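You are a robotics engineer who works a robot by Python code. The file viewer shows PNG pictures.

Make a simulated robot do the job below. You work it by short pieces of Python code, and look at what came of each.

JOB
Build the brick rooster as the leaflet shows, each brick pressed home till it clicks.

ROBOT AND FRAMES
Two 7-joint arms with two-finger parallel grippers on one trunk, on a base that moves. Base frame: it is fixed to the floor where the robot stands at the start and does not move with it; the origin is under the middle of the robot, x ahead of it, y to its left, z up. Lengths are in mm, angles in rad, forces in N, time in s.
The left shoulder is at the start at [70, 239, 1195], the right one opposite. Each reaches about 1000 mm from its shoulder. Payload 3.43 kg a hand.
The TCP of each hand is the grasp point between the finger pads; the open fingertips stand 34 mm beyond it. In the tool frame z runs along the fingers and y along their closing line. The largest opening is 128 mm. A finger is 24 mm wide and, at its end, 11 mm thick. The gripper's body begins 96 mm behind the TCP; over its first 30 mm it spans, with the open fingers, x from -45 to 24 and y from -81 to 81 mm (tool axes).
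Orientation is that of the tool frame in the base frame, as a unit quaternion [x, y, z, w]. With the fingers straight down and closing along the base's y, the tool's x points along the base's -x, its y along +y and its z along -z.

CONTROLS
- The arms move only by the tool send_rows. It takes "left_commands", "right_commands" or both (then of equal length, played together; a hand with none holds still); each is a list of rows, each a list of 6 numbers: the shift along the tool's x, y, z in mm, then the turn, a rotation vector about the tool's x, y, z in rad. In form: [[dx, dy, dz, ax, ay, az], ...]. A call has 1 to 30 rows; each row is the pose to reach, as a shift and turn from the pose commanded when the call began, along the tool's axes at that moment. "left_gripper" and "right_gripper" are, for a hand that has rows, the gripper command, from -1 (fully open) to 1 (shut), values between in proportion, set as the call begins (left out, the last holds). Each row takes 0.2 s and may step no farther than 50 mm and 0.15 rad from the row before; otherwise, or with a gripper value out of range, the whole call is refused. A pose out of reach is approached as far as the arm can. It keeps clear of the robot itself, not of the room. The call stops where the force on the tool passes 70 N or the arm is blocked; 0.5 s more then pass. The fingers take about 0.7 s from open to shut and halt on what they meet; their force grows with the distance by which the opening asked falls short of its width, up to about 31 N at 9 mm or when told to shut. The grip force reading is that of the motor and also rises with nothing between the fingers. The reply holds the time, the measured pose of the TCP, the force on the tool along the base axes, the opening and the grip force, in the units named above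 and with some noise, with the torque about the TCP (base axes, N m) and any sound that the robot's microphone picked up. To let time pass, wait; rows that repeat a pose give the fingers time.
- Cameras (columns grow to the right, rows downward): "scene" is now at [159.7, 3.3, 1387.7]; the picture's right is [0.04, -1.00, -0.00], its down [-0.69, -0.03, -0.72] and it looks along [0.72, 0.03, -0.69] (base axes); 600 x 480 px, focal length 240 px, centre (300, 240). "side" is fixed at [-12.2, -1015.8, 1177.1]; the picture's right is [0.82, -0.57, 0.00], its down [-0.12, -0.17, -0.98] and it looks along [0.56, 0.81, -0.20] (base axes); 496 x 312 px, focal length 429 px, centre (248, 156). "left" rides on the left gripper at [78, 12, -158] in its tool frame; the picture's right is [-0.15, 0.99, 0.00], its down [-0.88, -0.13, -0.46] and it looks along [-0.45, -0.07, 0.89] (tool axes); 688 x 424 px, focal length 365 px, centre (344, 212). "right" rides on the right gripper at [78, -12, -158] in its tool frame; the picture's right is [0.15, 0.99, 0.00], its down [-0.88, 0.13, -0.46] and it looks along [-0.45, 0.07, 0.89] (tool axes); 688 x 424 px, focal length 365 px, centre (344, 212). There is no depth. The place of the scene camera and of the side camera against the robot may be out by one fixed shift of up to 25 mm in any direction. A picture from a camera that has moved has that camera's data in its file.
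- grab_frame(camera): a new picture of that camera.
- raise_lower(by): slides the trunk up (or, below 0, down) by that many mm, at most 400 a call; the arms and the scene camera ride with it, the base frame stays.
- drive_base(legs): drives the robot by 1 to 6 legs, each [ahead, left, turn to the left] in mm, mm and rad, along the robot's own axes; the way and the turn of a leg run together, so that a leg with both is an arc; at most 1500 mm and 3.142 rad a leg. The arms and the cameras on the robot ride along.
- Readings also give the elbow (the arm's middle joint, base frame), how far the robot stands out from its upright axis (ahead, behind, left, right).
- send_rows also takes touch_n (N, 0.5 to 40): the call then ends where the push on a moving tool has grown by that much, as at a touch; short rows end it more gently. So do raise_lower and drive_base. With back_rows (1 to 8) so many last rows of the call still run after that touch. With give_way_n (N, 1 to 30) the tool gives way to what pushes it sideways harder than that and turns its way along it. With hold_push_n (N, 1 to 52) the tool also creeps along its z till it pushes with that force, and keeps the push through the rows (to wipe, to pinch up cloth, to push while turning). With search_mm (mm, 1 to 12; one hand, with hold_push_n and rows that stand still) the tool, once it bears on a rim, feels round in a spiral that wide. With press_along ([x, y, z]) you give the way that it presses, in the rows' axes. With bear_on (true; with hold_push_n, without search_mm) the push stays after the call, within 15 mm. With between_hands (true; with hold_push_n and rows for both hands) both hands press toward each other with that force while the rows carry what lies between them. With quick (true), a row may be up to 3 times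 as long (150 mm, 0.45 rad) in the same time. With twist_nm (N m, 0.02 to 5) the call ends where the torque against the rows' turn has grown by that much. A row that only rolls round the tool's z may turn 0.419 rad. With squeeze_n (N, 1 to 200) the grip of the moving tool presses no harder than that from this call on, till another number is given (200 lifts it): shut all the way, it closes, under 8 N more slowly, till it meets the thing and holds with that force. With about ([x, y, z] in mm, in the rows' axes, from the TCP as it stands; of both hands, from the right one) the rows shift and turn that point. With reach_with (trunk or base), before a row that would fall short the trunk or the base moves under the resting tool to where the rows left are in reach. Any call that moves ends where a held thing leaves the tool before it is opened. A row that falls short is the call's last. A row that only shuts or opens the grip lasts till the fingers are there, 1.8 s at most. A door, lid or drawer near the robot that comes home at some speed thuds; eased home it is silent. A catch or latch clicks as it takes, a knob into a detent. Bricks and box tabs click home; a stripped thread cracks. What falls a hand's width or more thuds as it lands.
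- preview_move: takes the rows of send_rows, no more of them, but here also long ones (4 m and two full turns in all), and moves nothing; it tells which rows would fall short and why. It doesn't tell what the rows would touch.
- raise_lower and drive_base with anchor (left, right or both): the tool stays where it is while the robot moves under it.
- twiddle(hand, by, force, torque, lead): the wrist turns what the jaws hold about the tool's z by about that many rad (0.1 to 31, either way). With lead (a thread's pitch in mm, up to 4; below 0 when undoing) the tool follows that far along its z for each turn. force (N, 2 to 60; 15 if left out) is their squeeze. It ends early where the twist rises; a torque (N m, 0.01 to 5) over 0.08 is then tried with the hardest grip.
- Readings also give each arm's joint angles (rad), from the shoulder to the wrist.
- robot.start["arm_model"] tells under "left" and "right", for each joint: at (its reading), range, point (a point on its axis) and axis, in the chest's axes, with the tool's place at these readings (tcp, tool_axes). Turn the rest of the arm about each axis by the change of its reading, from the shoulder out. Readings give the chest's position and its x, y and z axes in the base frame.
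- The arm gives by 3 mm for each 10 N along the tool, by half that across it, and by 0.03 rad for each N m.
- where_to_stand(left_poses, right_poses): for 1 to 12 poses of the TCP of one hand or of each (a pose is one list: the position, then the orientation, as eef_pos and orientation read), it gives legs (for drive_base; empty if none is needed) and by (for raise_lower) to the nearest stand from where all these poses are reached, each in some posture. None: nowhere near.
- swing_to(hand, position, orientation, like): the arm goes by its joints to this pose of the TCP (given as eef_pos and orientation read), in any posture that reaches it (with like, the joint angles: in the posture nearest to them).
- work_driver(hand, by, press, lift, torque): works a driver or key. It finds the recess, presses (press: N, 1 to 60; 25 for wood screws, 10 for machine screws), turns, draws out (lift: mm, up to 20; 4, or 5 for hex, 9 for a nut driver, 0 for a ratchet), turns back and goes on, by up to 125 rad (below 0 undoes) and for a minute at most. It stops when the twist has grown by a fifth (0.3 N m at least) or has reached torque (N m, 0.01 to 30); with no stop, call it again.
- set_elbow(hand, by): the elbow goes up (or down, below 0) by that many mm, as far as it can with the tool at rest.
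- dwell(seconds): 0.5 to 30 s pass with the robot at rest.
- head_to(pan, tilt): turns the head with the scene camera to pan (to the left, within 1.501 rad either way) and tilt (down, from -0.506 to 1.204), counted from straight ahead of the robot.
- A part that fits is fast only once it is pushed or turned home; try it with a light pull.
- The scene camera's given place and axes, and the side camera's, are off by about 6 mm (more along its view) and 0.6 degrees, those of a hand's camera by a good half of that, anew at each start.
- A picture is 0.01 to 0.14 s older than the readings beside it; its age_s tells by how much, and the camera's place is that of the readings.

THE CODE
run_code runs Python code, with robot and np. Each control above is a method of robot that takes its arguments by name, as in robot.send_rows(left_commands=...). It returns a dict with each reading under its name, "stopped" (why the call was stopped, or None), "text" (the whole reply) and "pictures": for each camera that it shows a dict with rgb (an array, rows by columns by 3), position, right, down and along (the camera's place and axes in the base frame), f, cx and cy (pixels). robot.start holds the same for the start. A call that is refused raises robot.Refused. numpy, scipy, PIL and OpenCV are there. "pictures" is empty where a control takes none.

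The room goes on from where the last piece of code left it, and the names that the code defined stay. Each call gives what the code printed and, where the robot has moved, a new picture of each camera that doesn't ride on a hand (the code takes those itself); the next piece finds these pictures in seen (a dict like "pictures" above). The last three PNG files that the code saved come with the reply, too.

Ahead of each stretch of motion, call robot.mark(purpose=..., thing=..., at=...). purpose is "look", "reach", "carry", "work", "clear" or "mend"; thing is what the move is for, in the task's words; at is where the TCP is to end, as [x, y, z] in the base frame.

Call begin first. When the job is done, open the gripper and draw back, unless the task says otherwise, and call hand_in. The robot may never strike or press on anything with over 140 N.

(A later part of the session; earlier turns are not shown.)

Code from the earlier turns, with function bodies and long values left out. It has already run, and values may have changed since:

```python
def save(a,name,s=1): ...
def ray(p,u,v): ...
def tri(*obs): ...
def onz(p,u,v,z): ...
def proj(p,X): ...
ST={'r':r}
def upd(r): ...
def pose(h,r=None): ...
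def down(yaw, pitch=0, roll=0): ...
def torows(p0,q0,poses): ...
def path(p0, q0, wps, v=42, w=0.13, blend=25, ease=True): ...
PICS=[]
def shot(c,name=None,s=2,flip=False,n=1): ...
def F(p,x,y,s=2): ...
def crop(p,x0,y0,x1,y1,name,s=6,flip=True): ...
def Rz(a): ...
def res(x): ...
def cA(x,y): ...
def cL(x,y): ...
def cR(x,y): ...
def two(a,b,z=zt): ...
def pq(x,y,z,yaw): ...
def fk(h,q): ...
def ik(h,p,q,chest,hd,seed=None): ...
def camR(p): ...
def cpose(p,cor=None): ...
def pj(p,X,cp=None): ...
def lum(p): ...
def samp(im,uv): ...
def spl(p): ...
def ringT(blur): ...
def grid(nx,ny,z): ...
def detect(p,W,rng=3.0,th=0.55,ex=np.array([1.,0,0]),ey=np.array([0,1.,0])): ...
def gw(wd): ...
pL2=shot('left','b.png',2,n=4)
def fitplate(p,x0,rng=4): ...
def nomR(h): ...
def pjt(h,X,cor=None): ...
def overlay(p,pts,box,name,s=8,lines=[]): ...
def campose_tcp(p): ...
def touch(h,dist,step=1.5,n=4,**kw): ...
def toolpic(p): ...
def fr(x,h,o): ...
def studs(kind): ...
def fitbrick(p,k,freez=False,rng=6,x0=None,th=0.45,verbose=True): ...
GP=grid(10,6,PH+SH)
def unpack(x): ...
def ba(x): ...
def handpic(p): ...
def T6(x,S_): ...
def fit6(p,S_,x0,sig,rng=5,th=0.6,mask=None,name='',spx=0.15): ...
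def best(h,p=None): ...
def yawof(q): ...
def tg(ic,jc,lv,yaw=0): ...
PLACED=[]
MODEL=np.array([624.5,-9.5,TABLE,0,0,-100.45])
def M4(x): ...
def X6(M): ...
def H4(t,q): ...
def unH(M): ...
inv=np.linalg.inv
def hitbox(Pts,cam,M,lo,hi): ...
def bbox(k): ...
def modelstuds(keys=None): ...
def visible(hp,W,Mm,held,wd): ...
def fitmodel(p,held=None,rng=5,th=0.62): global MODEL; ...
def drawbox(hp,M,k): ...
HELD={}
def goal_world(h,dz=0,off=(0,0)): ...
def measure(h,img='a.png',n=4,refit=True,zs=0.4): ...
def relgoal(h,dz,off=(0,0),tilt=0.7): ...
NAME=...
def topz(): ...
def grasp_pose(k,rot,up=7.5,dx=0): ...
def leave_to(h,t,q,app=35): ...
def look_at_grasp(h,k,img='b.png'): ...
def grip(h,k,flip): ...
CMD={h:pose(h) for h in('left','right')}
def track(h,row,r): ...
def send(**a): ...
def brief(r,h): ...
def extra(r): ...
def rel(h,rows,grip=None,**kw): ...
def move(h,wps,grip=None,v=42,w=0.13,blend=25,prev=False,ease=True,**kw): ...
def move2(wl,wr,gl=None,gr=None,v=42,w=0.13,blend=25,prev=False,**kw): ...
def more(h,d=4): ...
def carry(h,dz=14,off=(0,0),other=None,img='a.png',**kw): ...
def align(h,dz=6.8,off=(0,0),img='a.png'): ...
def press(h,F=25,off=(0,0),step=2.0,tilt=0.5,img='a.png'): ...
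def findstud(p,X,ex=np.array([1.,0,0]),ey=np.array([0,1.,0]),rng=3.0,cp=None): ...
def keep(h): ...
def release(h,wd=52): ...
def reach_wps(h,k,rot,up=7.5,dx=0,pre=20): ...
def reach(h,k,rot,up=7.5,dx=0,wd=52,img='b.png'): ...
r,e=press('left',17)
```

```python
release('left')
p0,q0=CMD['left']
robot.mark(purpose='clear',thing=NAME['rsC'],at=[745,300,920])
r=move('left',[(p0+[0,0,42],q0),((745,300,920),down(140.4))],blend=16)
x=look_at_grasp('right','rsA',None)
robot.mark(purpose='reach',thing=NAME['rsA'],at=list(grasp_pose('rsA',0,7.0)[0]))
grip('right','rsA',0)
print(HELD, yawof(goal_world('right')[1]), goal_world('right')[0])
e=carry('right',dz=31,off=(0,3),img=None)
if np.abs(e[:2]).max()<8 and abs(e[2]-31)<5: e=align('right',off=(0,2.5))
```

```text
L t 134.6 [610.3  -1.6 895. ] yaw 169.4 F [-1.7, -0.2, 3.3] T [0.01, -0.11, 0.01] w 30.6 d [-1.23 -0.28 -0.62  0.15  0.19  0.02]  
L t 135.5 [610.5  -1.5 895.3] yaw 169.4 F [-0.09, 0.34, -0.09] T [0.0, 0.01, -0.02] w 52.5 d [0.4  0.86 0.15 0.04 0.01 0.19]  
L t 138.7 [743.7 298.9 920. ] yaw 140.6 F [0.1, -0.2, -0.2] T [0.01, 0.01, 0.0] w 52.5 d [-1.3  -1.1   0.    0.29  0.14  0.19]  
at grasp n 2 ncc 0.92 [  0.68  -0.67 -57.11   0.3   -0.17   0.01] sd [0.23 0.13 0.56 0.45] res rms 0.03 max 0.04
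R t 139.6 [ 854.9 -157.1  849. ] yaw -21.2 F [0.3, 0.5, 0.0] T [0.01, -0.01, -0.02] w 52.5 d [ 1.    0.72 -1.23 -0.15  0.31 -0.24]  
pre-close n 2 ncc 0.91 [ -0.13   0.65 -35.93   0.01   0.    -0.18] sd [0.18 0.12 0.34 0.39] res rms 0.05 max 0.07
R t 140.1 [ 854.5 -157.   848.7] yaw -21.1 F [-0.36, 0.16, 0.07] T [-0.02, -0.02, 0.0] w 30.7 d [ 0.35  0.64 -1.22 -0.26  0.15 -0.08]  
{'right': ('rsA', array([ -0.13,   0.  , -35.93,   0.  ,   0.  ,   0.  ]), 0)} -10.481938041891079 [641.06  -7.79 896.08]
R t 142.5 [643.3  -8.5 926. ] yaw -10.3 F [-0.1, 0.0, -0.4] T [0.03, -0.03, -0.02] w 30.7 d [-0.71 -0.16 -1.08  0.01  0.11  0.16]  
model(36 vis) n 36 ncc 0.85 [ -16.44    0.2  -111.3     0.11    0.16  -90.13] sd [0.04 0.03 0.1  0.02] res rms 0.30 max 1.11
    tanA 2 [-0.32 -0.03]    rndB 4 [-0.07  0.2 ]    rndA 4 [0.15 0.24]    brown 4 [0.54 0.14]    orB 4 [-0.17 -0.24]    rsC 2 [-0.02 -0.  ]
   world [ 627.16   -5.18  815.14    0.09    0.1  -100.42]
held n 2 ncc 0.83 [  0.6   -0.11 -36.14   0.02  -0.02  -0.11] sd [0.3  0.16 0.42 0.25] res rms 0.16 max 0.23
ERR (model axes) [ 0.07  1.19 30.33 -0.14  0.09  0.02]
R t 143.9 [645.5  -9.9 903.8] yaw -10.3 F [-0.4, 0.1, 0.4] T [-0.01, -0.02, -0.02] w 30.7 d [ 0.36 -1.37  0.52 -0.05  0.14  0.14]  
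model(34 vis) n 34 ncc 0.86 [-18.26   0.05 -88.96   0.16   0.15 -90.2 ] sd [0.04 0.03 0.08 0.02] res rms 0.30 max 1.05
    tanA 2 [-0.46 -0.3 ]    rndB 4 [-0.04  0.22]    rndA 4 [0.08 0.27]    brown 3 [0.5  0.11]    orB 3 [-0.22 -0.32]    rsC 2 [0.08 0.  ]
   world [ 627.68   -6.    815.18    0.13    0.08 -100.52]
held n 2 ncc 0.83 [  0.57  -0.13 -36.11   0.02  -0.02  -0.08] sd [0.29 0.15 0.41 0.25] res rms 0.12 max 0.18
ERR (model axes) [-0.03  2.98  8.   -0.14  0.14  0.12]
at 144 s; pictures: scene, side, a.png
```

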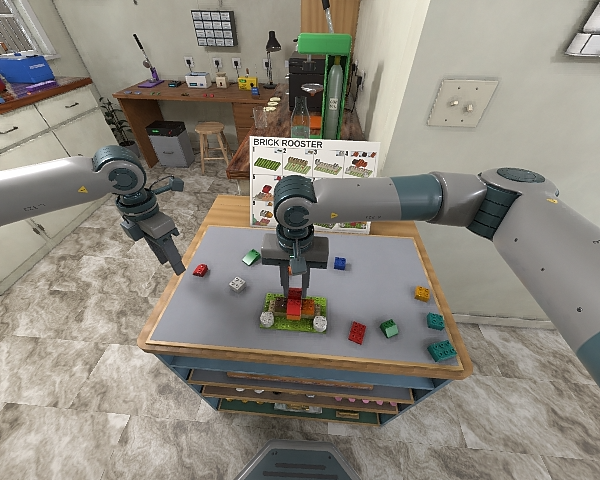

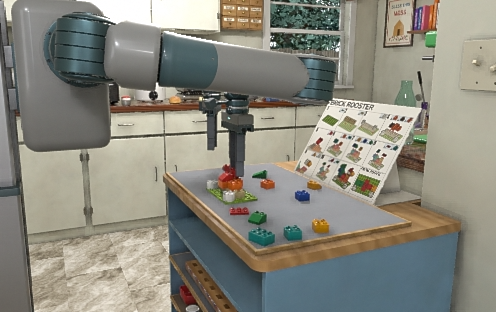

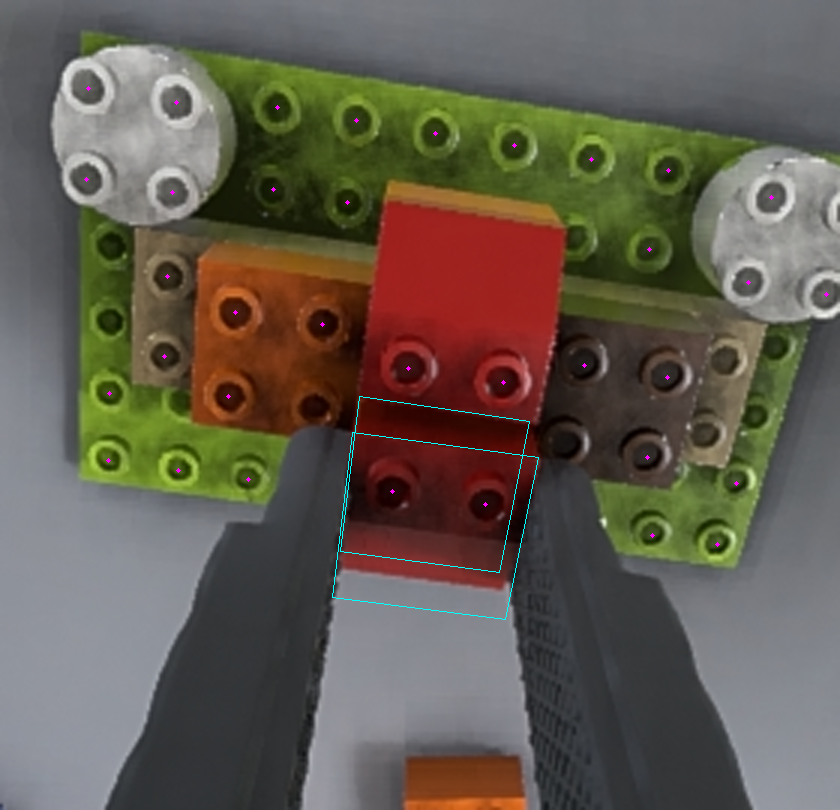

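```python
r,e=press('right',17,off=(0,0.3))
```

```text
R t 146.0 [643.2  -8.8 892.8] yaw -10.3 F [-0.6, -1.4, 13.0] T [-0.08, 0.11, 0.0] w 30.7 d [ 0.36 -1.37  0.52 -0.05  0.14  0.14]  click
model(32 vis) n 31 ncc 0.86 [-15.83   0.2  -79.32   0.12   0.21 -90.11] sd [0.04 0.03 0.08 0.03] res rms 0.28 max 0.78
    tanA 2 [-0.41 -0.3 ]    rndB 4 [-0.04  0.27]    rndA 4 [0.11 0.35]    brown 2 [0.5  0.05]    orB 3 [-0.17 -0.28]    rsC 2 [0.06 0.07]
   world [ 627.69   -5.11  815.16    0.09    0.15 -100.41]
held n 2 ncc 0.83 [  0.7   -0.1  -36.38   0.03   0.01  -0.08] sd [0.4  0.15 0.79 0.25] res rms 0.05 max 0.07
ERR (model axes) [ 0.11  0.62 -1.89 -0.18  0.13  0.03]
at 146 s; pictures: scene, side, a.png
```

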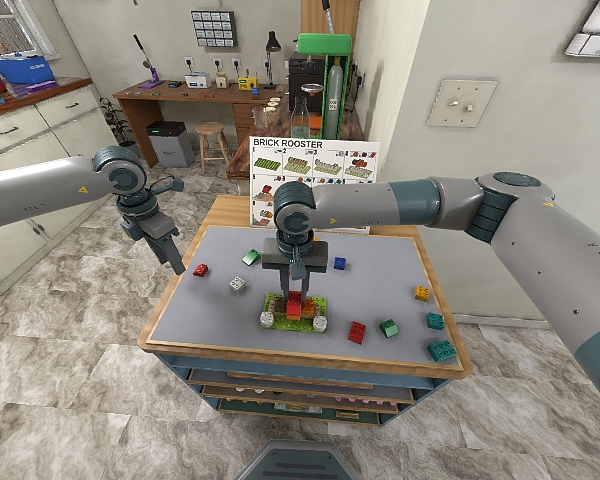

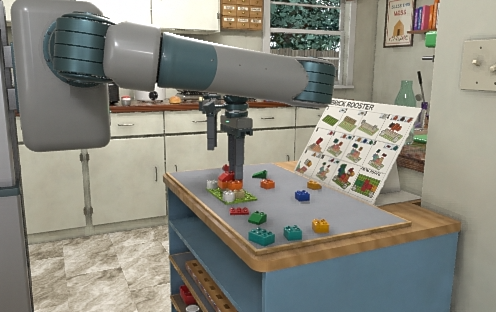

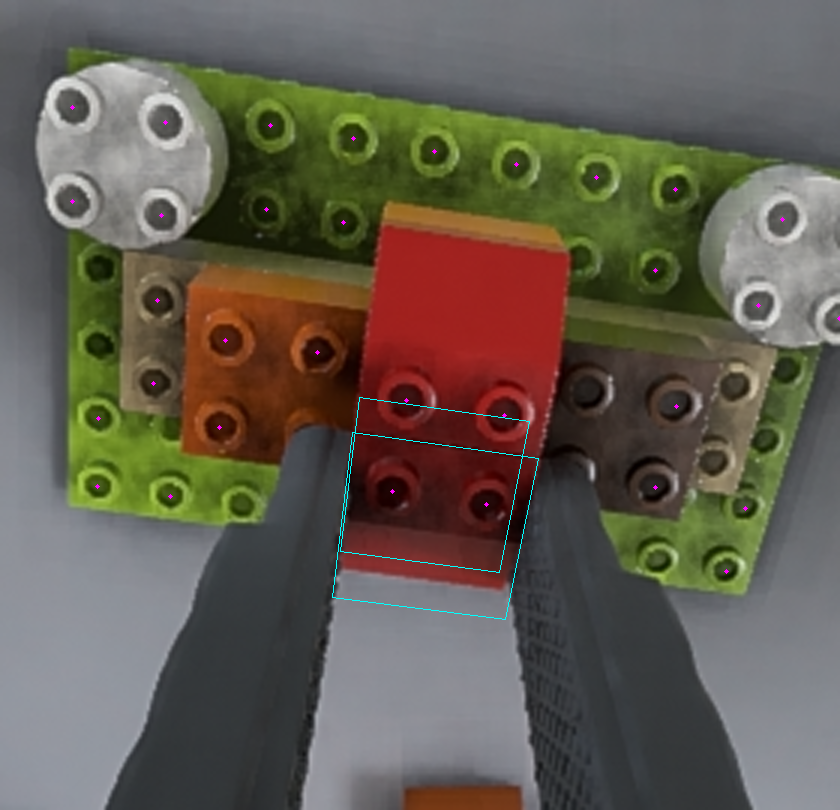

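```python
release('right')
x=reach('right','orA',0,up=7.0)
assert x is not None and np.abs(x[:2]).max()<6
grip('right','orA',0)
print(HELD, yawof(goal_world('right')[1]), goal_world('right')[0])
e=carry('right',dz=31,off=(3,0),img=None)
if np.abs(e[:2]).max()<8 and abs(e[2]-31)<5: e=align('right',off=(2.5,0))
```

```text
R t 146.6 [643.2  -8.8 892.8] yaw -10.3 F [0.3, 0.7, 3.9] T [0.03, -0.02, -0.01] w 30.7 d [ 0.36 -1.37  0.52 -0.05  0.14  0.14]  
R t 147.6 [642.6  -8.2 893.7] yaw -10.3 F [-0.14, 0.09, 0.32] T [-0.02, -0.01, -0.01] w 51.6 d [ 0.1   0.38  0.94 -0.19  0.29  0.23]  
R t 150.8 [762.2  -4.9 870.9] yaw -90.0 F [-0.4, -0.6, 0.6] T [0.0, 0.0, 0.03] w 51.6 d [ 0.28  0.19 -0.45 -0.16  0.    0.2 ]  
at grasp n 4 ncc 0.88 [ -1.17  -0.1  -55.95  -0.02   0.18  -0.36] sd [0.23 0.1  0.5  0.25] res rms 0.09 max 0.13
R t 151.6 [760.3  -3.1 851.5] yaw -90.5 F [0.0, 0.1, -0.5] T [-0.03, 0.05, -0.02] w 51.6 d [-1.6   0.78  0.22  0.11 -0.08  0.03]  
pre-close n 4 ncc 0.89 [  0.35   0.37 -36.06  -0.03  -0.03   0.03] sd [0.17 0.09 0.31 0.22] res rms 0.08 max 0.13
R t 152.6 [760.9  -5.  850.6] yaw -90.5 F [0.0, 0.03, 0.07] T [0.01, 0.01, 0.02] w 30.4 d [-0.6  -1.31 -0.74 -0.07  0.1   0.02]  
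{'right': ('orA', array([  0.35,   0.  , -36.06,   0.  ,   0.  ,   0.  ]), 0)} -100.44460743592248 [621.57 -36.44 896.21]
R t 154.6 [621.  -39.  927.2] yaw -100.6 F [0.5, -0.2, -0.5] T [0.0, -0.01, -0.01] w 30.4 d [-0.03  0.39 -0.01  0.22 -0.26 -0.11]  
model(30 vis) only 0
Traceback (most recent call last):
  File "code53", line 7, in <module>
    e=carry('right',dz=31,off=(3,0),img=None)
  File "code32", line 31, in carry
    e=measure(h,img=img);keep(h);return e
  File "code25", line 5, in measure
    xm,hp,uv=fitmodel(p,(k,x0))
             ~~~~~~~~^^^^^^^^^^
  File "code24", line 44, in fitmodel
    x,(idx,uv)=fit6(hp,S_,x0,[4,4,1.5,.3,.3,2],rng=rng,th=th,mask=m,name='model(%d vis)'%m.sum())
      ^^^^^^^^
TypeError: cannot unpack non-iterable NoneType object
at 155 s; pictures: scene, side, b.png
```

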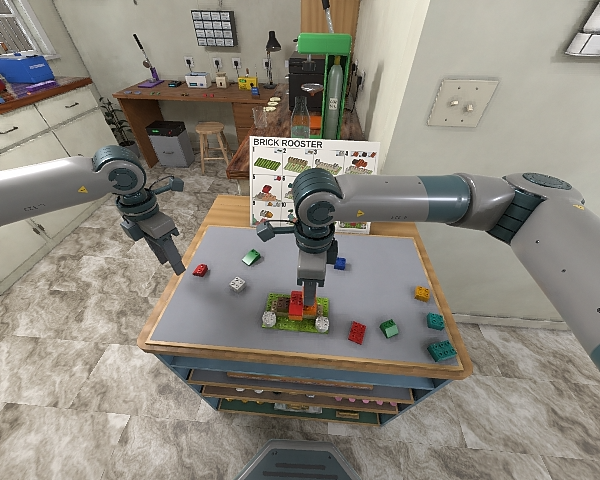

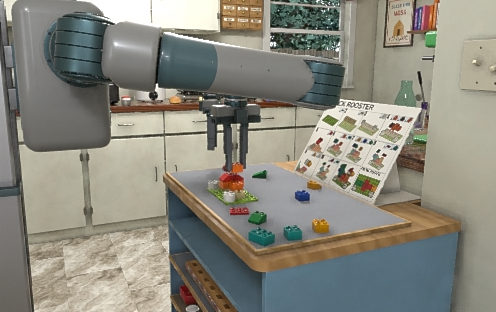

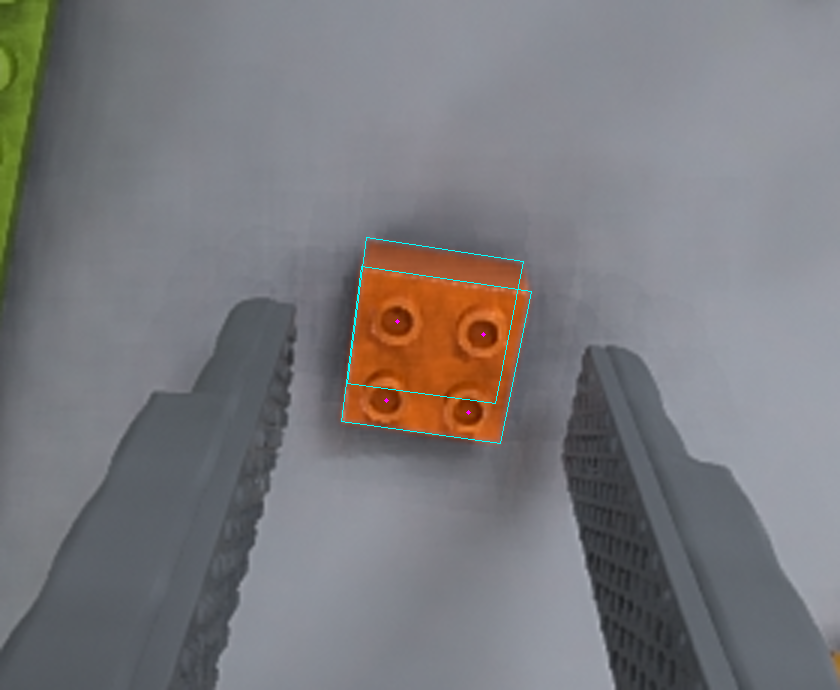

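```python
p=PICS[-1];hp=handpic(p);Hw=H4(*best('right',p));x0=X6(inv(Hw)@M4(MODEL));S_,own=modelstuds()
overlay(hp,pj(hp,T6(x0,S_)),(200,0,480,290),'a.png',4)
for q_ in PICS[-4:]: print(q_['cam'],q_['tcp'][0])
ps=shot('scene',None,n=6);crop(ps,240,270,350,350,'b.png',10,flip=False)
```

```text
right [643.2  -8.8 892.8]
right [762.2  -4.9 870.9]
right [760.3  -3.1 851.5]
right [621.  -39.  927.2]
at 155 s; pictures: a.png, b.png
```

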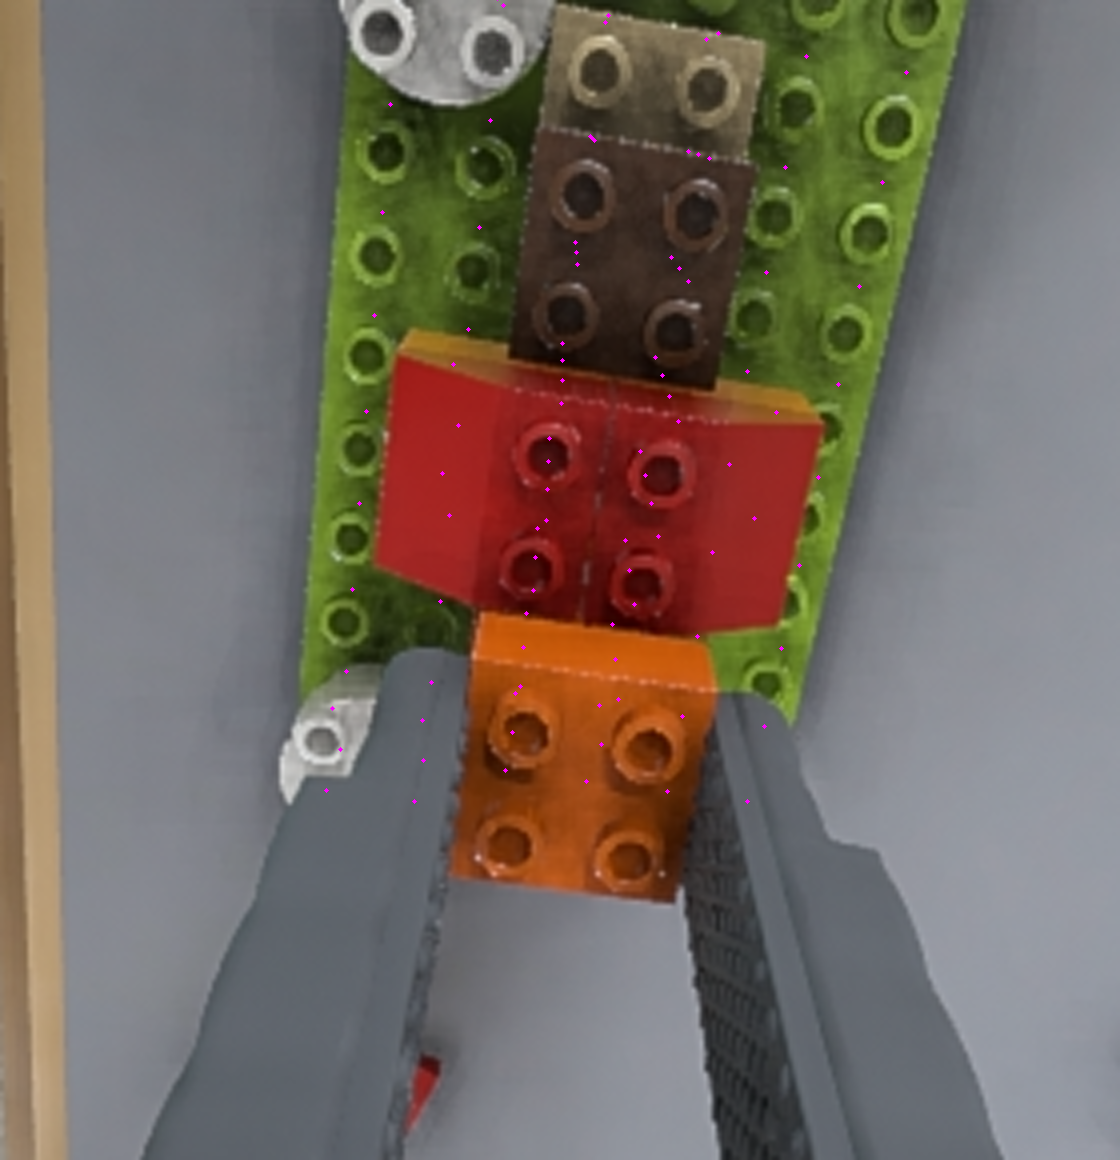

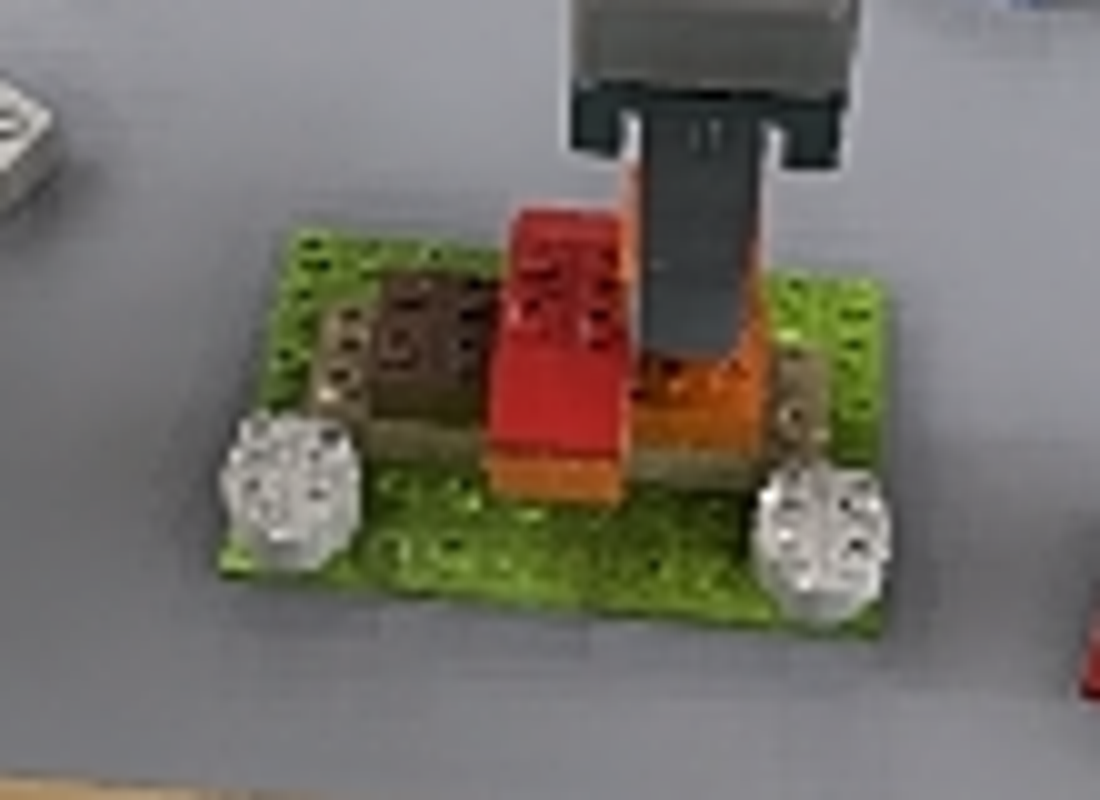

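```python
OLD=MODEL.copy()
MODEL=X6(M4(OLD)@M4(np.array([7,0,0,0,0,1.5])))
e=measure('right')
e=measure('right',img=None)
for pp in (PICS[-6],PICS[-7]):
    if pp['cam']!='right': continue
    print(pp['tcp'][0])
pp=[q_ for q_ in PICS if q_['cam']=='right' and abs(q_['tcp'][0][2]-870.9)<0.01][-1]
for nm,Mx in(('old',OLD),('new',MODEL)):
    d=detect(pp,T6(Mx,GP),2.5,0.7);print(nm,len(d))
```

```text
model(27 vis) n 21 ncc 0.87 [ -27.23   -1.26 -113.16    0.1    -0.25   -0.56] sd [0.04 0.05 0.17 0.04] res rms 0.15 max 0.45
    tanB 2 [-0.04 -0.12]    rndB 2 [0.15 0.12]    brown 4 [-0.02 -0.16]    rsC 2 [0.01 0.07]    rsA 2 [-0.05  0.19]
   world [ 625.4   -12.36  815.11    0.32   -0.05 -101.14]
held n 4 ncc 0.80 [  0.35   0.13 -36.2   -0.05  -0.36  -0.11] sd [0.29 0.13 0.37 0.21] res rms 0.15 max 0.25
ERR (model axes) [-4.1   1.8  32.04 -0.16 -0.1   0.45]
model(27 vis) n 21 ncc 0.87 [ -27.23   -1.26 -113.16    0.1    -0.25   -0.56] sd [0.04 0.05 0.17 0.04] res rms 0.15 max 0.44
    tanB 2 [-0.04 -0.12]    rndB 2 [0.15 0.12]    brown 4 [-0.02 -0.16]    rsC 2 [0.01 0.07]    rsA 2 [-0.05  0.19]
   world [ 625.4   -12.36  815.12    0.32   -0.05 -101.14]
held n 4 ncc 0.80 [  0.35   0.13 -36.2   -0.06  -0.36  -0.11] sd [0.29 0.13 0.37 0.21] res rms 0.15 max 0.25
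ERR (model axes) [-4.1   1.8  32.03 -0.16 -0.1   0.45]
[762.2  -4.9 870.9]
[643.2  -8.8 892.8]
old 0
new 20
at 155 s; pictures: a.png
```

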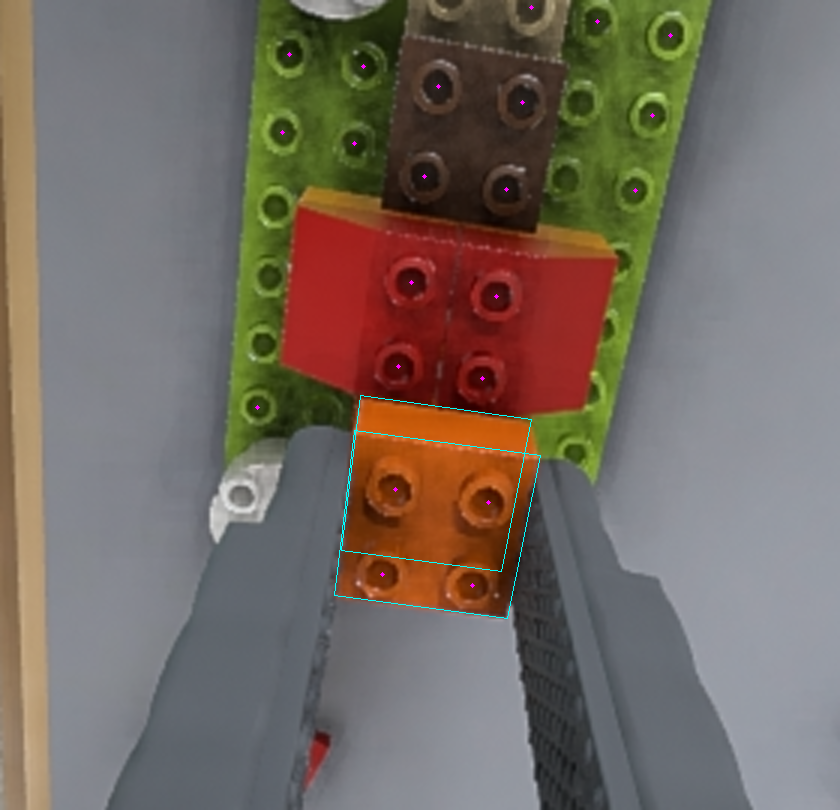

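```python
MODEL[[0,1,5]]=[625.4,-12.4,-101.14]
def align(h,dz=6.8,off=(0,0),img='a.png'):
    g=relgoal(h,dz,off=off)
    if g[2]>14: rows=[g*[1,1,.1,1,1,1],g*[1,1,.45,1,1,1],g*[1,1,.85,1,1,1],g]
    else: rows=[g*[.9,.9,.5,.9,.9,.9],g]
    rel(h,rows);e=measure(h,img=img);return e
e=align('right',off=(2.5,0))
```

```text
R t 155.9 [618.  -45.2 901.7] yaw -101.0 F [-0.2, -0.7, -0.6] T [0.02, -0.01, 0.01] w 30.4 d [-0.1   0.23 -0.3   0.1  -0.04 -0.12]  
model(27 vis) n 18 ncc 0.87 [-34.15   1.03 -87.43   0.09  -0.14  -0.07] sd [0.04 0.04 0.16 0.04] res rms 0.16 max 0.43
    tanB 1 [-0.01  0.03]    brown 4 [-0.01 -0.22]    rsC 2 [0.07 0.02]    rsA 2 [-0.05  0.16]
   world [ 625.7   -11.84  814.61    0.12   -0.11 -101.12]
held n 4 ncc 0.83 [  0.42   0.11 -36.21  -0.04  -0.31  -0.18] sd [0.29 0.13 0.37 0.22] res rms 0.17 max 0.29
ERR (model axes) [ 2.69 -0.8   6.33 -0.14 -0.17 -0.11]
at 156 s; pictures: scene, side, a.png
```

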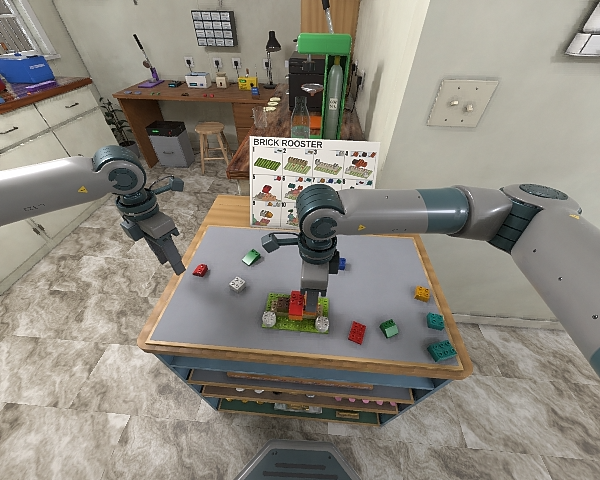

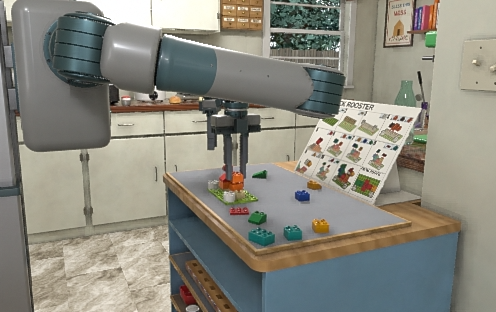

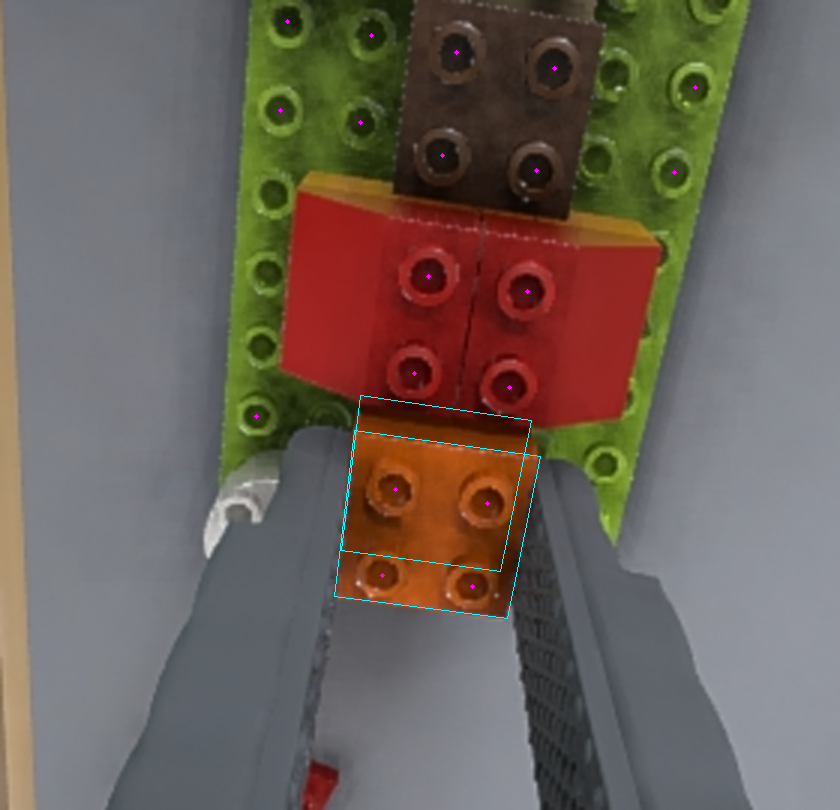

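```python
r,e=press('right',17,off=(0.2,0))
```

```text
R t 157.9 [618.9 -43.5 895.4] yaw -101.1 F [-1.7, -1.4, 18.1] T [-0.06, 0.1, -0.02] w 30.4 d [-0.1   0.23 -0.3   0.1  -0.04 -0.12]  click
model(27 vis) n 19 ncc 0.87 [-31.43   0.16 -80.59  -0.04  -0.15  -0.03] sd [0.03 0.04 0.14 0.04] res rms 0.16 max 0.60
    tanB 2 [-0.01  0.05]    brown 4 [-0.04 -0.26]    rsC 2 [0.19 0.04]    rsA 2 [-0.12  0.19]
   world [ 626.26  -12.78  815.57    0.26   -0.1  -101.19]
held n 4 ncc 0.85 [  0.62   0.15 -36.54  -0.04  -0.31  -0.21] sd [0.4  0.13 0.63 0.22] res rms 0.15 max 0.27
ERR (model axes) [ 0.16 -0.03 -0.83 -0.   -0.16 -0.18]
at 158 s; pictures: scene, side, a.png
```

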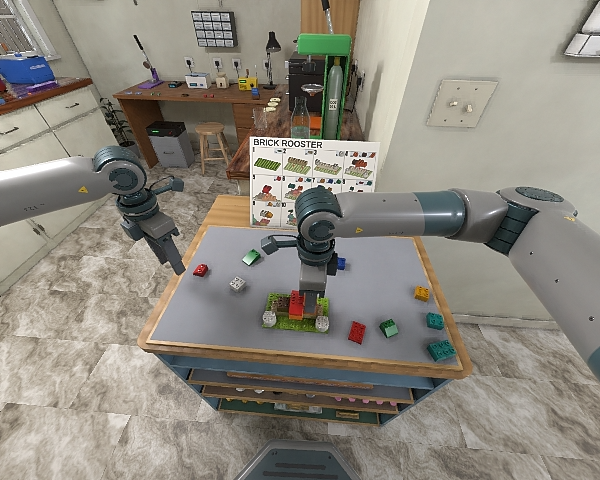

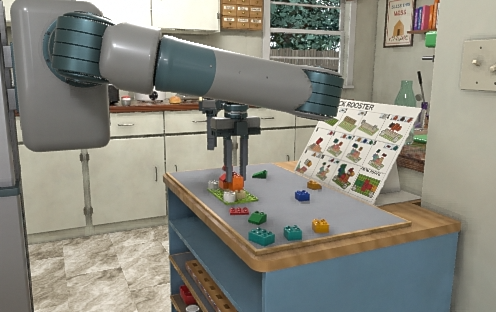

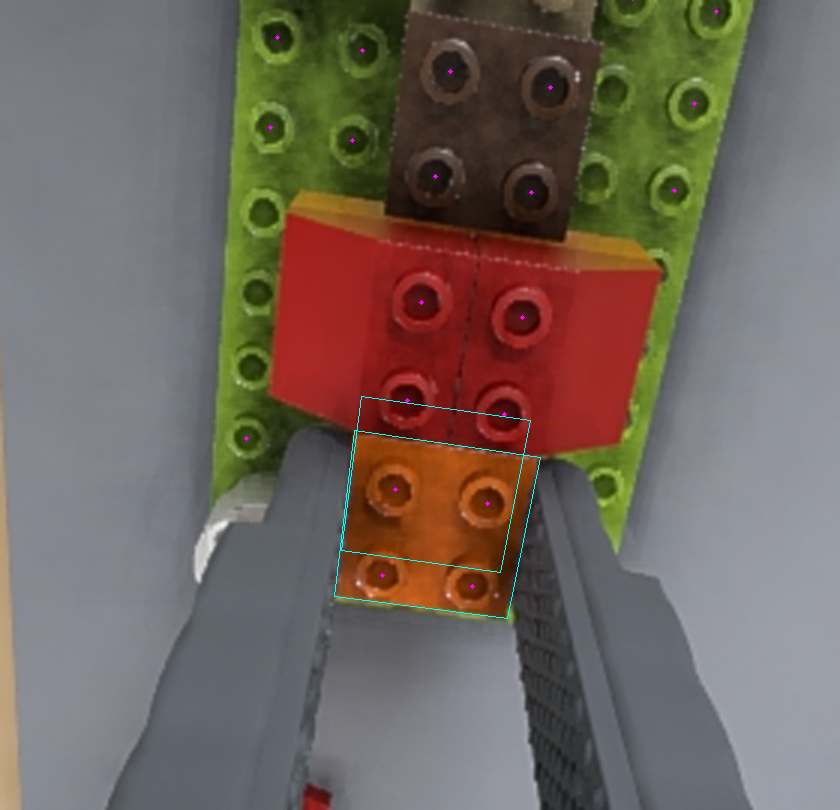

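```python
def rayc(p,u,v):
    o,Rm=cpose(p);d=Rm@np.array([(u-p['cx'])/p['f'],(v-p['cy'])/p['f'],1]);return o,d/np.linalg.norm(d)
ray=rayc
pl=[q_ for q_ in PICS if q_['cam']=='left']
print(tri((pL2,358/2,377/2),(pl[2],263/2,483/2),(pl[3],329/2,420/2),cA(150,35)))
print(tri((pL2,381/2,380/2),(pl[2],295/2,485/2),(pl[3],355/2,424/2),cA(158,50)))
def release(h,wd=52):
    k=HELD[h][0];r=ST['r']
    Fv=np.array(r.get(h+'_mean force') or r[h+'_ft_force']);f=Fv[2]
    robot.mark(purpose='clear',thing=NAME[k],at=list(pose(h)[0]+[0,0,45]))
    d=max(0,(f-0.5)*0.45);s=CMD[h][1].inv().apply([Fv[0]*.12,Fv[1]*.12,d])
    r=rel(h,[np.r_[s*0.7,0,0,0],np.r_[s,0,0,0]])
    r=rel(h,[[0,0,0,0,0,0]],grip=gw(wd))
    PLACED.append(k);del HELD[h]
    p=shot(h,None,n=3);fitmodel(p)
release('right')
x=reach('right','teal23',0,up=7.5,dx=6,wd=50)
```

```text
(array([992.4 , 269.06, 817.72]), [0.7, 0.9, 0.3, 0.6])
(array([984.46, 263.36, 818.62]), [0.9, 0.7, 1.3, 2.2])
R t 158.7 [618.6 -43.5 895.5] yaw -101.1 F [0.1, -0.4, 0.7] T [-0.01, -0.02, -0.02] w 30.4 d [-0.52 -0.25 -0.18  0.17 -0.28 -0.3 ]  
R t 159.4 [618.3 -44.1 896. ] yaw -100.6 F [0.21, -0.31, -0.25] T [0.01, -0.02, -0.02] w 52.5 d [-0.69 -0.79  0.37 -0.01 -0.04  0.33]  
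model(32 vis) n 24 ncc 0.88 [-31.67   0.54 -81.12   0.06  -0.11  -0.43] sd [0.03 0.04 0.1  0.03] res rms 0.18 max 0.59
    tanB 2 [-0.05  0.05]    rndA 2 [-0.   -0.03]    brown 4 [ 0.07 -0.27]    rsC 2 [0.2  0.22]    rsA 2 [-0.02  0.28]    orA 4 [-0.12 -0.18]
   world [ 625.17  -13.25  815.49    0.21   -0.15 -100.99]
R t 162.7 [ 499.  -334.1  871.1] yaw -81.6 F [-0.4, 0.3, 0.1] T [0.01, 0.03, 0.0] w 49.8 d [ 1.31  0.38 -0.75  0.16  0.01 -0.06]  
at grasp n 6 ncc 0.91 [ -6.31  -0.36 -57.    -0.06  -0.14   0.06] sd [0.2  0.09 0.42 0.14] res rms 0.08 max 0.20
at 163 s; pictures: scene, side, b.png
```

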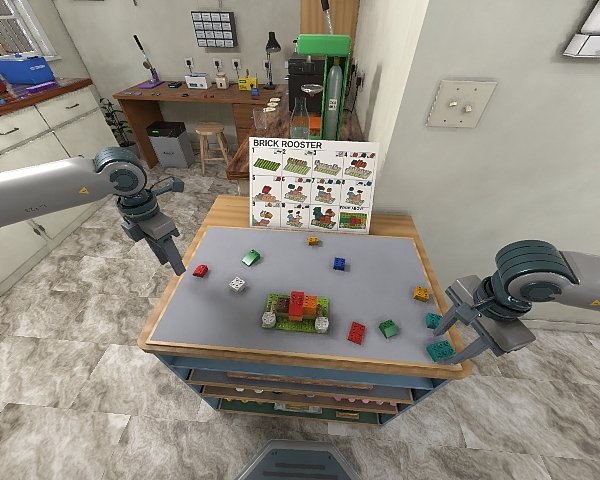

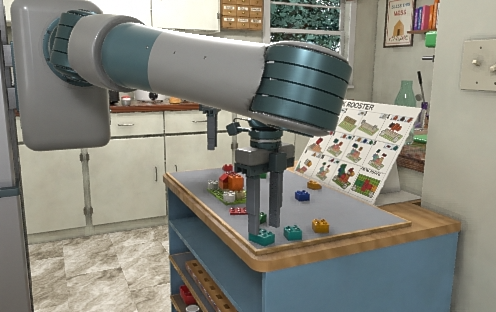

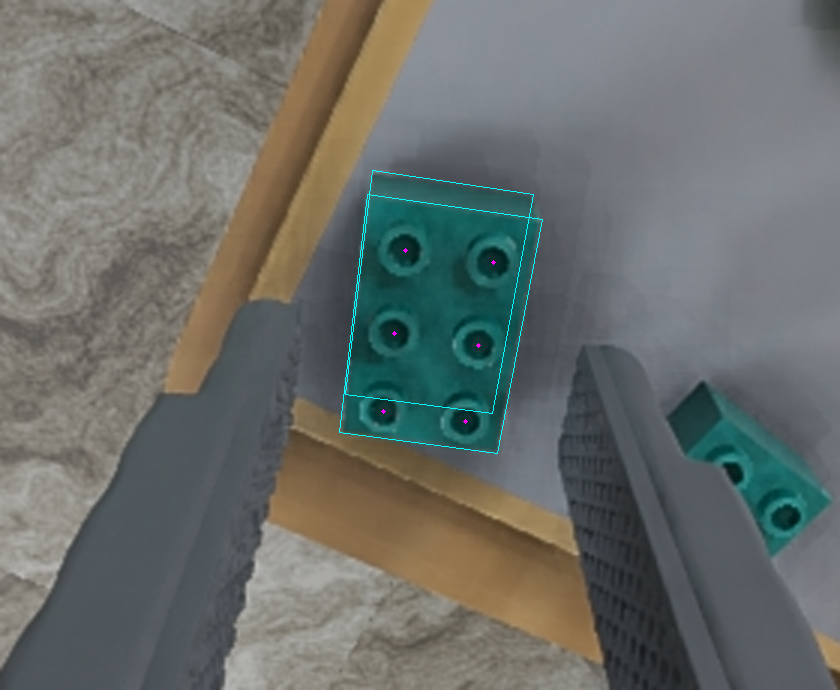

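```python
grip('right','teal23',0)
print(HELD, yawof(goal_world('right')[1]), goal_world('right')[0])
e=carry('right',dz=31,off=(-3,0),img=None)
if np.abs(e[:2]).max()<8 and abs(e[2]-31)<5: e=align('right',off=(-2.3,0))
```

```text
R t 163.7 [ 497.9 -333.6  850.4] yaw -81.6 F [-0.3, -0.3, 0.6] T [-0.01, 0.01, -0.01] w 49.8 d [ 0.28  0.52 -0.76  0.13  0.01 -0.1 ]  
pre-close n 6 ncc 0.89 [ -5.47  -0.7  -36.52  -0.03  -0.05   0.21] sd [0.16 0.09 0.27 0.13] res rms 0.12 max 0.29
R t 164.2 [ 497.9 -333.6  850.5] yaw -81.6 F [0.18, -0.23, 0.06] T [-0.05, -0.01, -0.02] w 30.7 d [ 0.21  0.39 -0.47  0.1   0.01 -0.08]  
{'right': ('teal23', array([ -5.47,   0.  , -36.52,   0.  ,   0.  ,   0.  ]), 0)} -101.078018140988 [632.17  21.03 896.67]
R t 167.9 [632.3  23.7 928.3] yaw -101.1 F [-0.6, -0.7, 0.0] T [0.03, 0.0, 0.0] w 30.7 d [-0.45 -0.28  0.63 -0.    0.   -0.04]  
model(18 vis) n 18 ncc 0.88 [  36.66   -0.08 -114.05    0.28    0.2    -0.08] sd [0.08 0.11 0.15 0.07] res rms 0.12 max 0.29
    rndB 4 [0.09 0.03]    rsC 1 [-0.09  0.12]    rsA 1 [-0.02  0.16]    orA 4 [-0.02 -0.08]
   world [ 625.03  -12.29  814.66    0.24    0.21 -101.21]
held n 6 ncc 0.85 [ -5.     0.07 -36.47  -0.08  -0.4   -0.17] sd [0.25 0.12 0.33 0.12] res rms 0.11 max 0.31
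ERR (model axes) [-1.93  0.47 32.64 -0.36 -0.6  -0.09]
R t 169.0 [632.1  23.8 902.5] yaw -101.1 F [0.2, 1.1, -0.7] T [0.0, 0.0, -0.01] w 30.7 d [-0.23 -0.6   0.52  0.06  0.18 -0.12]  
model(18 vis) n 18 ncc 0.87 [ 37.14   0.38 -88.85   0.4    0.28  -0.02] sd [0.06 0.08 0.12 0.05] res rms 0.17 max 0.40
    rndB 4 [0.14 0.01]    rsC 2 [0.11 0.09]    rsA 2 [-0.16  0.12]    orA 2 [-0.05 -0.2 ]
   world [ 625.45  -13.16  814.52    0.3     0.27 -101.12]
held n 6 ncc 0.86 [ -4.98   0.06 -36.42  -0.03  -0.42  -0.11] sd [0.25 0.12 0.33 0.12] res rms 0.14 max 0.41
ERR (model axes) [-2.38  0.03  7.43 -0.44 -0.7  -0.08]
at 169 s; pictures: scene, side, a.png
```

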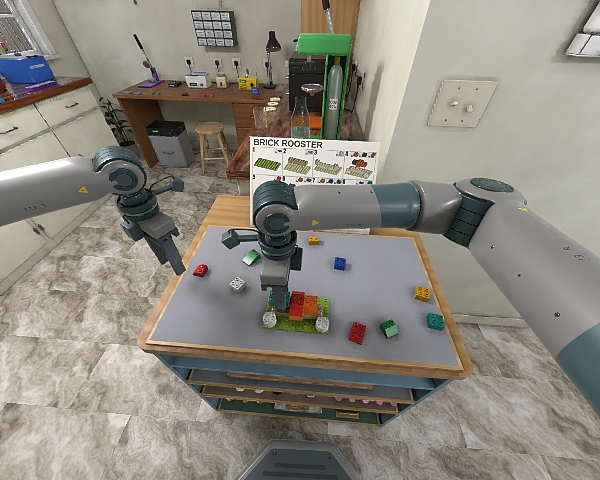

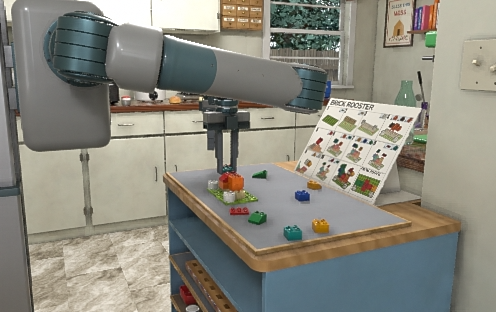

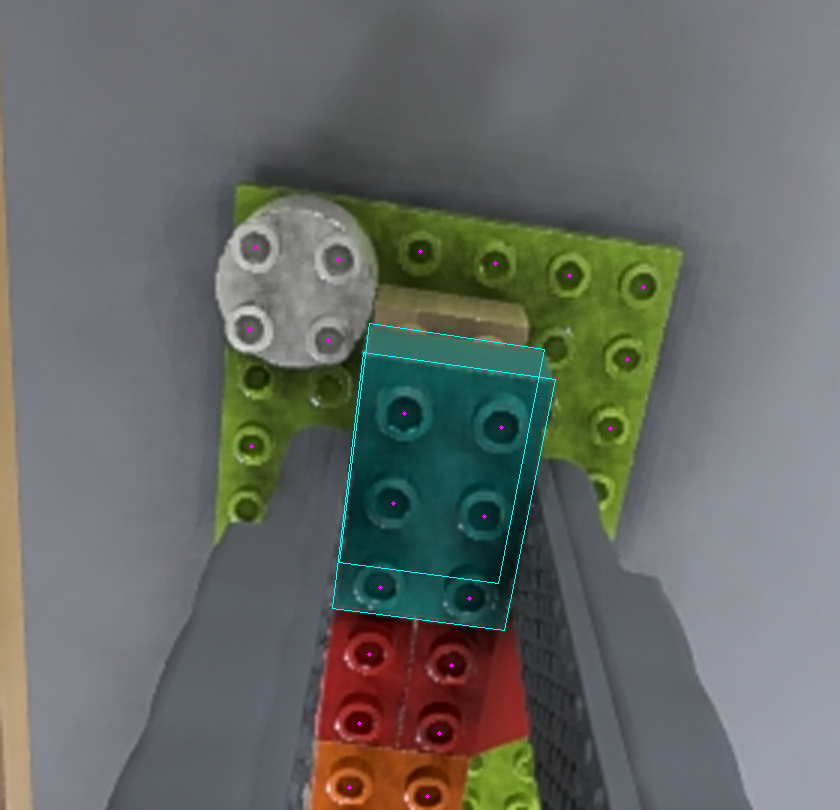

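```python
r,e=press('right',17,off=(-0.1,0))
```

```text
R t 171.1 [631.2  21.6 895.4] yaw -101.1 F [-2.2, -3.2, 19.9] T [-0.17, 0.07, 0.02] w 30.7 d [-0.23 -0.6   0.52  0.06  0.18 -0.12]  click
model(15 vis) n 15 ncc 0.86 [ 34.66   0.1  -81.31   0.08   0.46  -0.13] sd [0.08 0.1  0.21 0.07] res rms 0.19 max 0.59
    rndB 4 [0.14 0.01]    rsC 2 [0.01 0.  ]    rsA 2 [-0.13  0.09]
   world [ 625.48  -12.47  815.21    0.19    0.19 -101.27]
held n 6 ncc 0.87 [ -5.09   0.03 -36.38  -0.05  -0.2   -0.15] sd [0.33 0.12 0.48 0.12] res rms 0.15 max 0.45
ERR (model axes) [-0.11 -0.1  -0.19 -0.14 -0.65 -0.01]
at 171 s; pictures: scene, side, a.png
```

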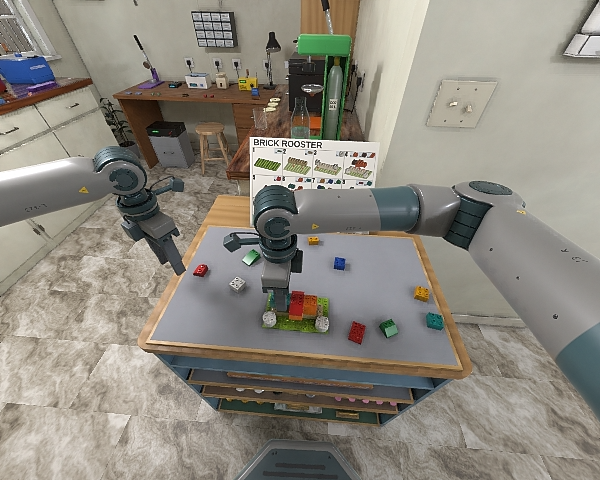

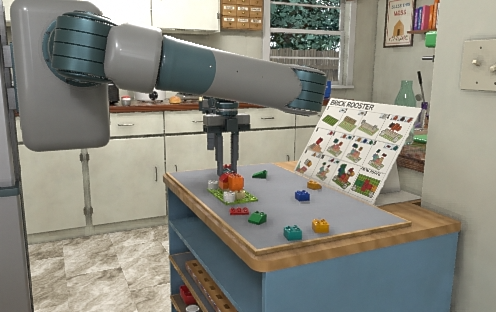

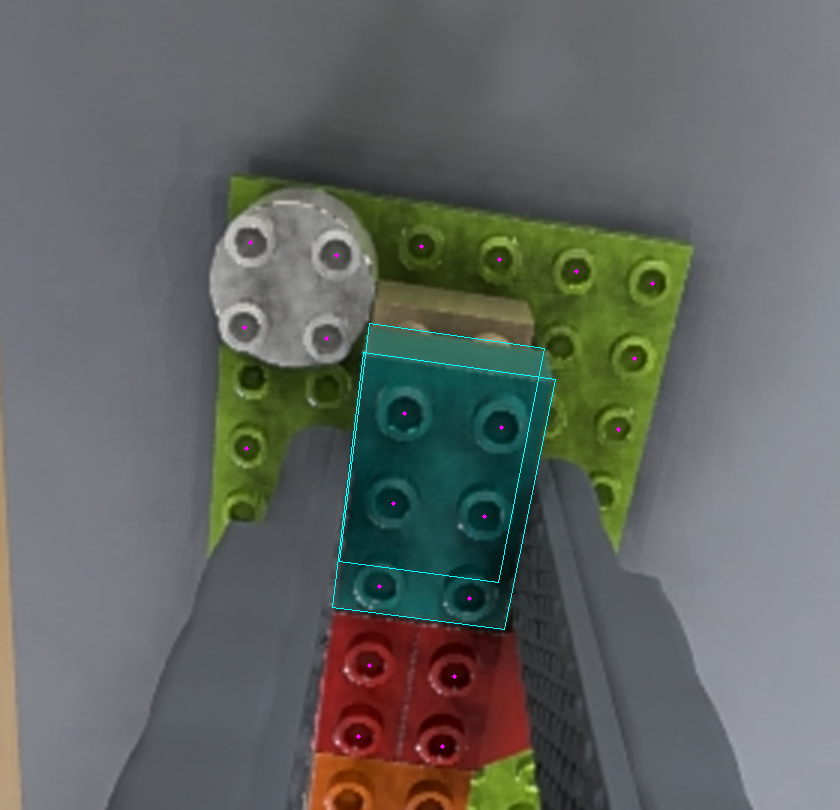

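```python
release('right')
x=reach('right','yel',0,up=6.0)
assert x is not None and np.abs(x[:2]).max()<6
grip('right','yel',0)
print(HELD, yawof(goal_world('right')[1]), goal_world('right')[0])
e=carry('right',dz=16,img=None)
if np.abs(e[:2]).max()<7 and abs(e[2]-16)<5: e=align('right')
```

```text
R t 171.8 [631.3  21.5 895.4] yaw -101.1 F [-0.6, -0.6, 3.0] T [-0.04, -0.07, 0.05] w 30.7 d [-0.23 -0.6   0.52  0.06  0.18 -0.12]  
R t 172.3 [629.7  21.9 894.6] yaw -101.1 F [-0.1, -0.15, 1.08] T [0.0, 0.0, 0.03] w 52.5 d [-1.8   0.27 -0.97 -0.36 -0.19 -0.18]  
model(22 vis) n 22 ncc 0.87 [ 34.49  -0.56 -79.85  -0.23   0.06  -0.06] sd [0.06 0.07 0.15 0.05] res rms 0.19 max 0.78
    rndB 4 [0.17 0.05]    rsC 2 [-0.01  0.16]    rsA 2 [-0.22  0.17]    teal23 6 [ 0.02 -0.05]
   world [ 624.64  -12.83  815.59    0.23   -0.18 -101.17]
R t 176.0 [ 643.9 -352.6  869.8] yaw -118.7 F [0.4, 0.5, 0.2] T [-0.01, 0.01, -0.03] w 52.5 d [-0.27  0.82 -0.55  0.14  0.22  0.17]  
at grasp n 4 ncc 0.90 [  0.27   0.28 -55.21   0.25  -0.07   0.22] sd [0.23 0.1  0.48 0.25] res rms 0.08 max 0.14
R t 176.9 [ 645.8 -351.9  850.5] yaw -118.7 F [-0.3, 0.3, -0.7] T [0.0, 0.01, -0.02] w 52.5 d [ 1.6   1.68  0.49  0.11  0.17 -0.08]  
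pre-close n 4 ncc 0.88 [  1.17  -1.06 -34.98   0.02  -0.01   0.1 ] sd [0.17 0.09 0.31 0.21] res rms 0.03 max 0.06
R t 178.1 [ 646.  -351.8  850.4] yaw -118.7 F [0.08, 0.07, 0.05] T [-0.01, 0.04, 0.03] w 30.4 d [ 1.4   1.36  0.27  0.19  0.2  -0.06]  
{'right': ('yel', array([  1.17,   0.  , -34.98,   0.  ,   0.  ,   0.  ]), 0)} -101.18699549616419 [619.05 -43.   914.33]
R t 180.7 [619.9 -43.3 929.9] yaw -101.4 F [0.0, 0.2, -0.5] T [0.0, -0.02, 0.03] w 30.4 d [ 0.85 -0.3  -0.43  0.2  -0.43 -0.17]  
model(26 vis) n 20 ncc 0.86 [ -32.02   -1.16 -115.54   -0.07   -0.21    0.18] sd [0.05 0.05 0.17 0.04] res rms 0.17 max 0.42
    rsC 2 [0.01 0.2 ]    rsA 2 [-0.01  0.11]    teal23 6 [-0.01 -0.08]
   world [ 625.7   -11.93  814.94    0.2     0.   -101.11]
held n 4 ncc 0.81 [  1.92   0.15 -35.    -0.01  -0.76  -0.08] sd [0.33 0.13 0.36 0.21] res rms 0.15 max 0.28
ERR (model axes) [ 2.24  1.11 16.42  0.06 -0.55 -0.26]
R t 182.0 [618.3 -40.7 919.8] yaw -100.9 F [0.4, -0.3, -0.8] T [0.03, -0.01, -0.02] w 30.4 d [-0.39 -0.08 -0.79 -0.01 -0.15  0.09]  
model(23 vis) n 20 ncc 0.88 [ -28.92    1.35 -104.53    0.07   -0.06   -0.3 ] sd [0.04 0.05 0.16 0.04] res rms 0.15 max 0.37
    rndB 2 [ 0.13 -0.05]    rsC 2 [-0.03 -0.06]    rsA 2 [0.09 0.07]    teal23 6 [-0.02 -0.01]
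   world [ 625.38  -13.22  815.4     0.14   -0.14 -101.12]
held n 4 ncc 0.83 [  1.95   0.13 -34.98  -0.01  -0.74  -0.12] sd [0.33 0.13 0.36 0.21] res rms 0.15 max 0.31
ERR (model axes) [-1.05 -0.97  5.51 -0.08 -0.68  0.19]
at 182 s; pictures: scene, side, b.png, a.png
```

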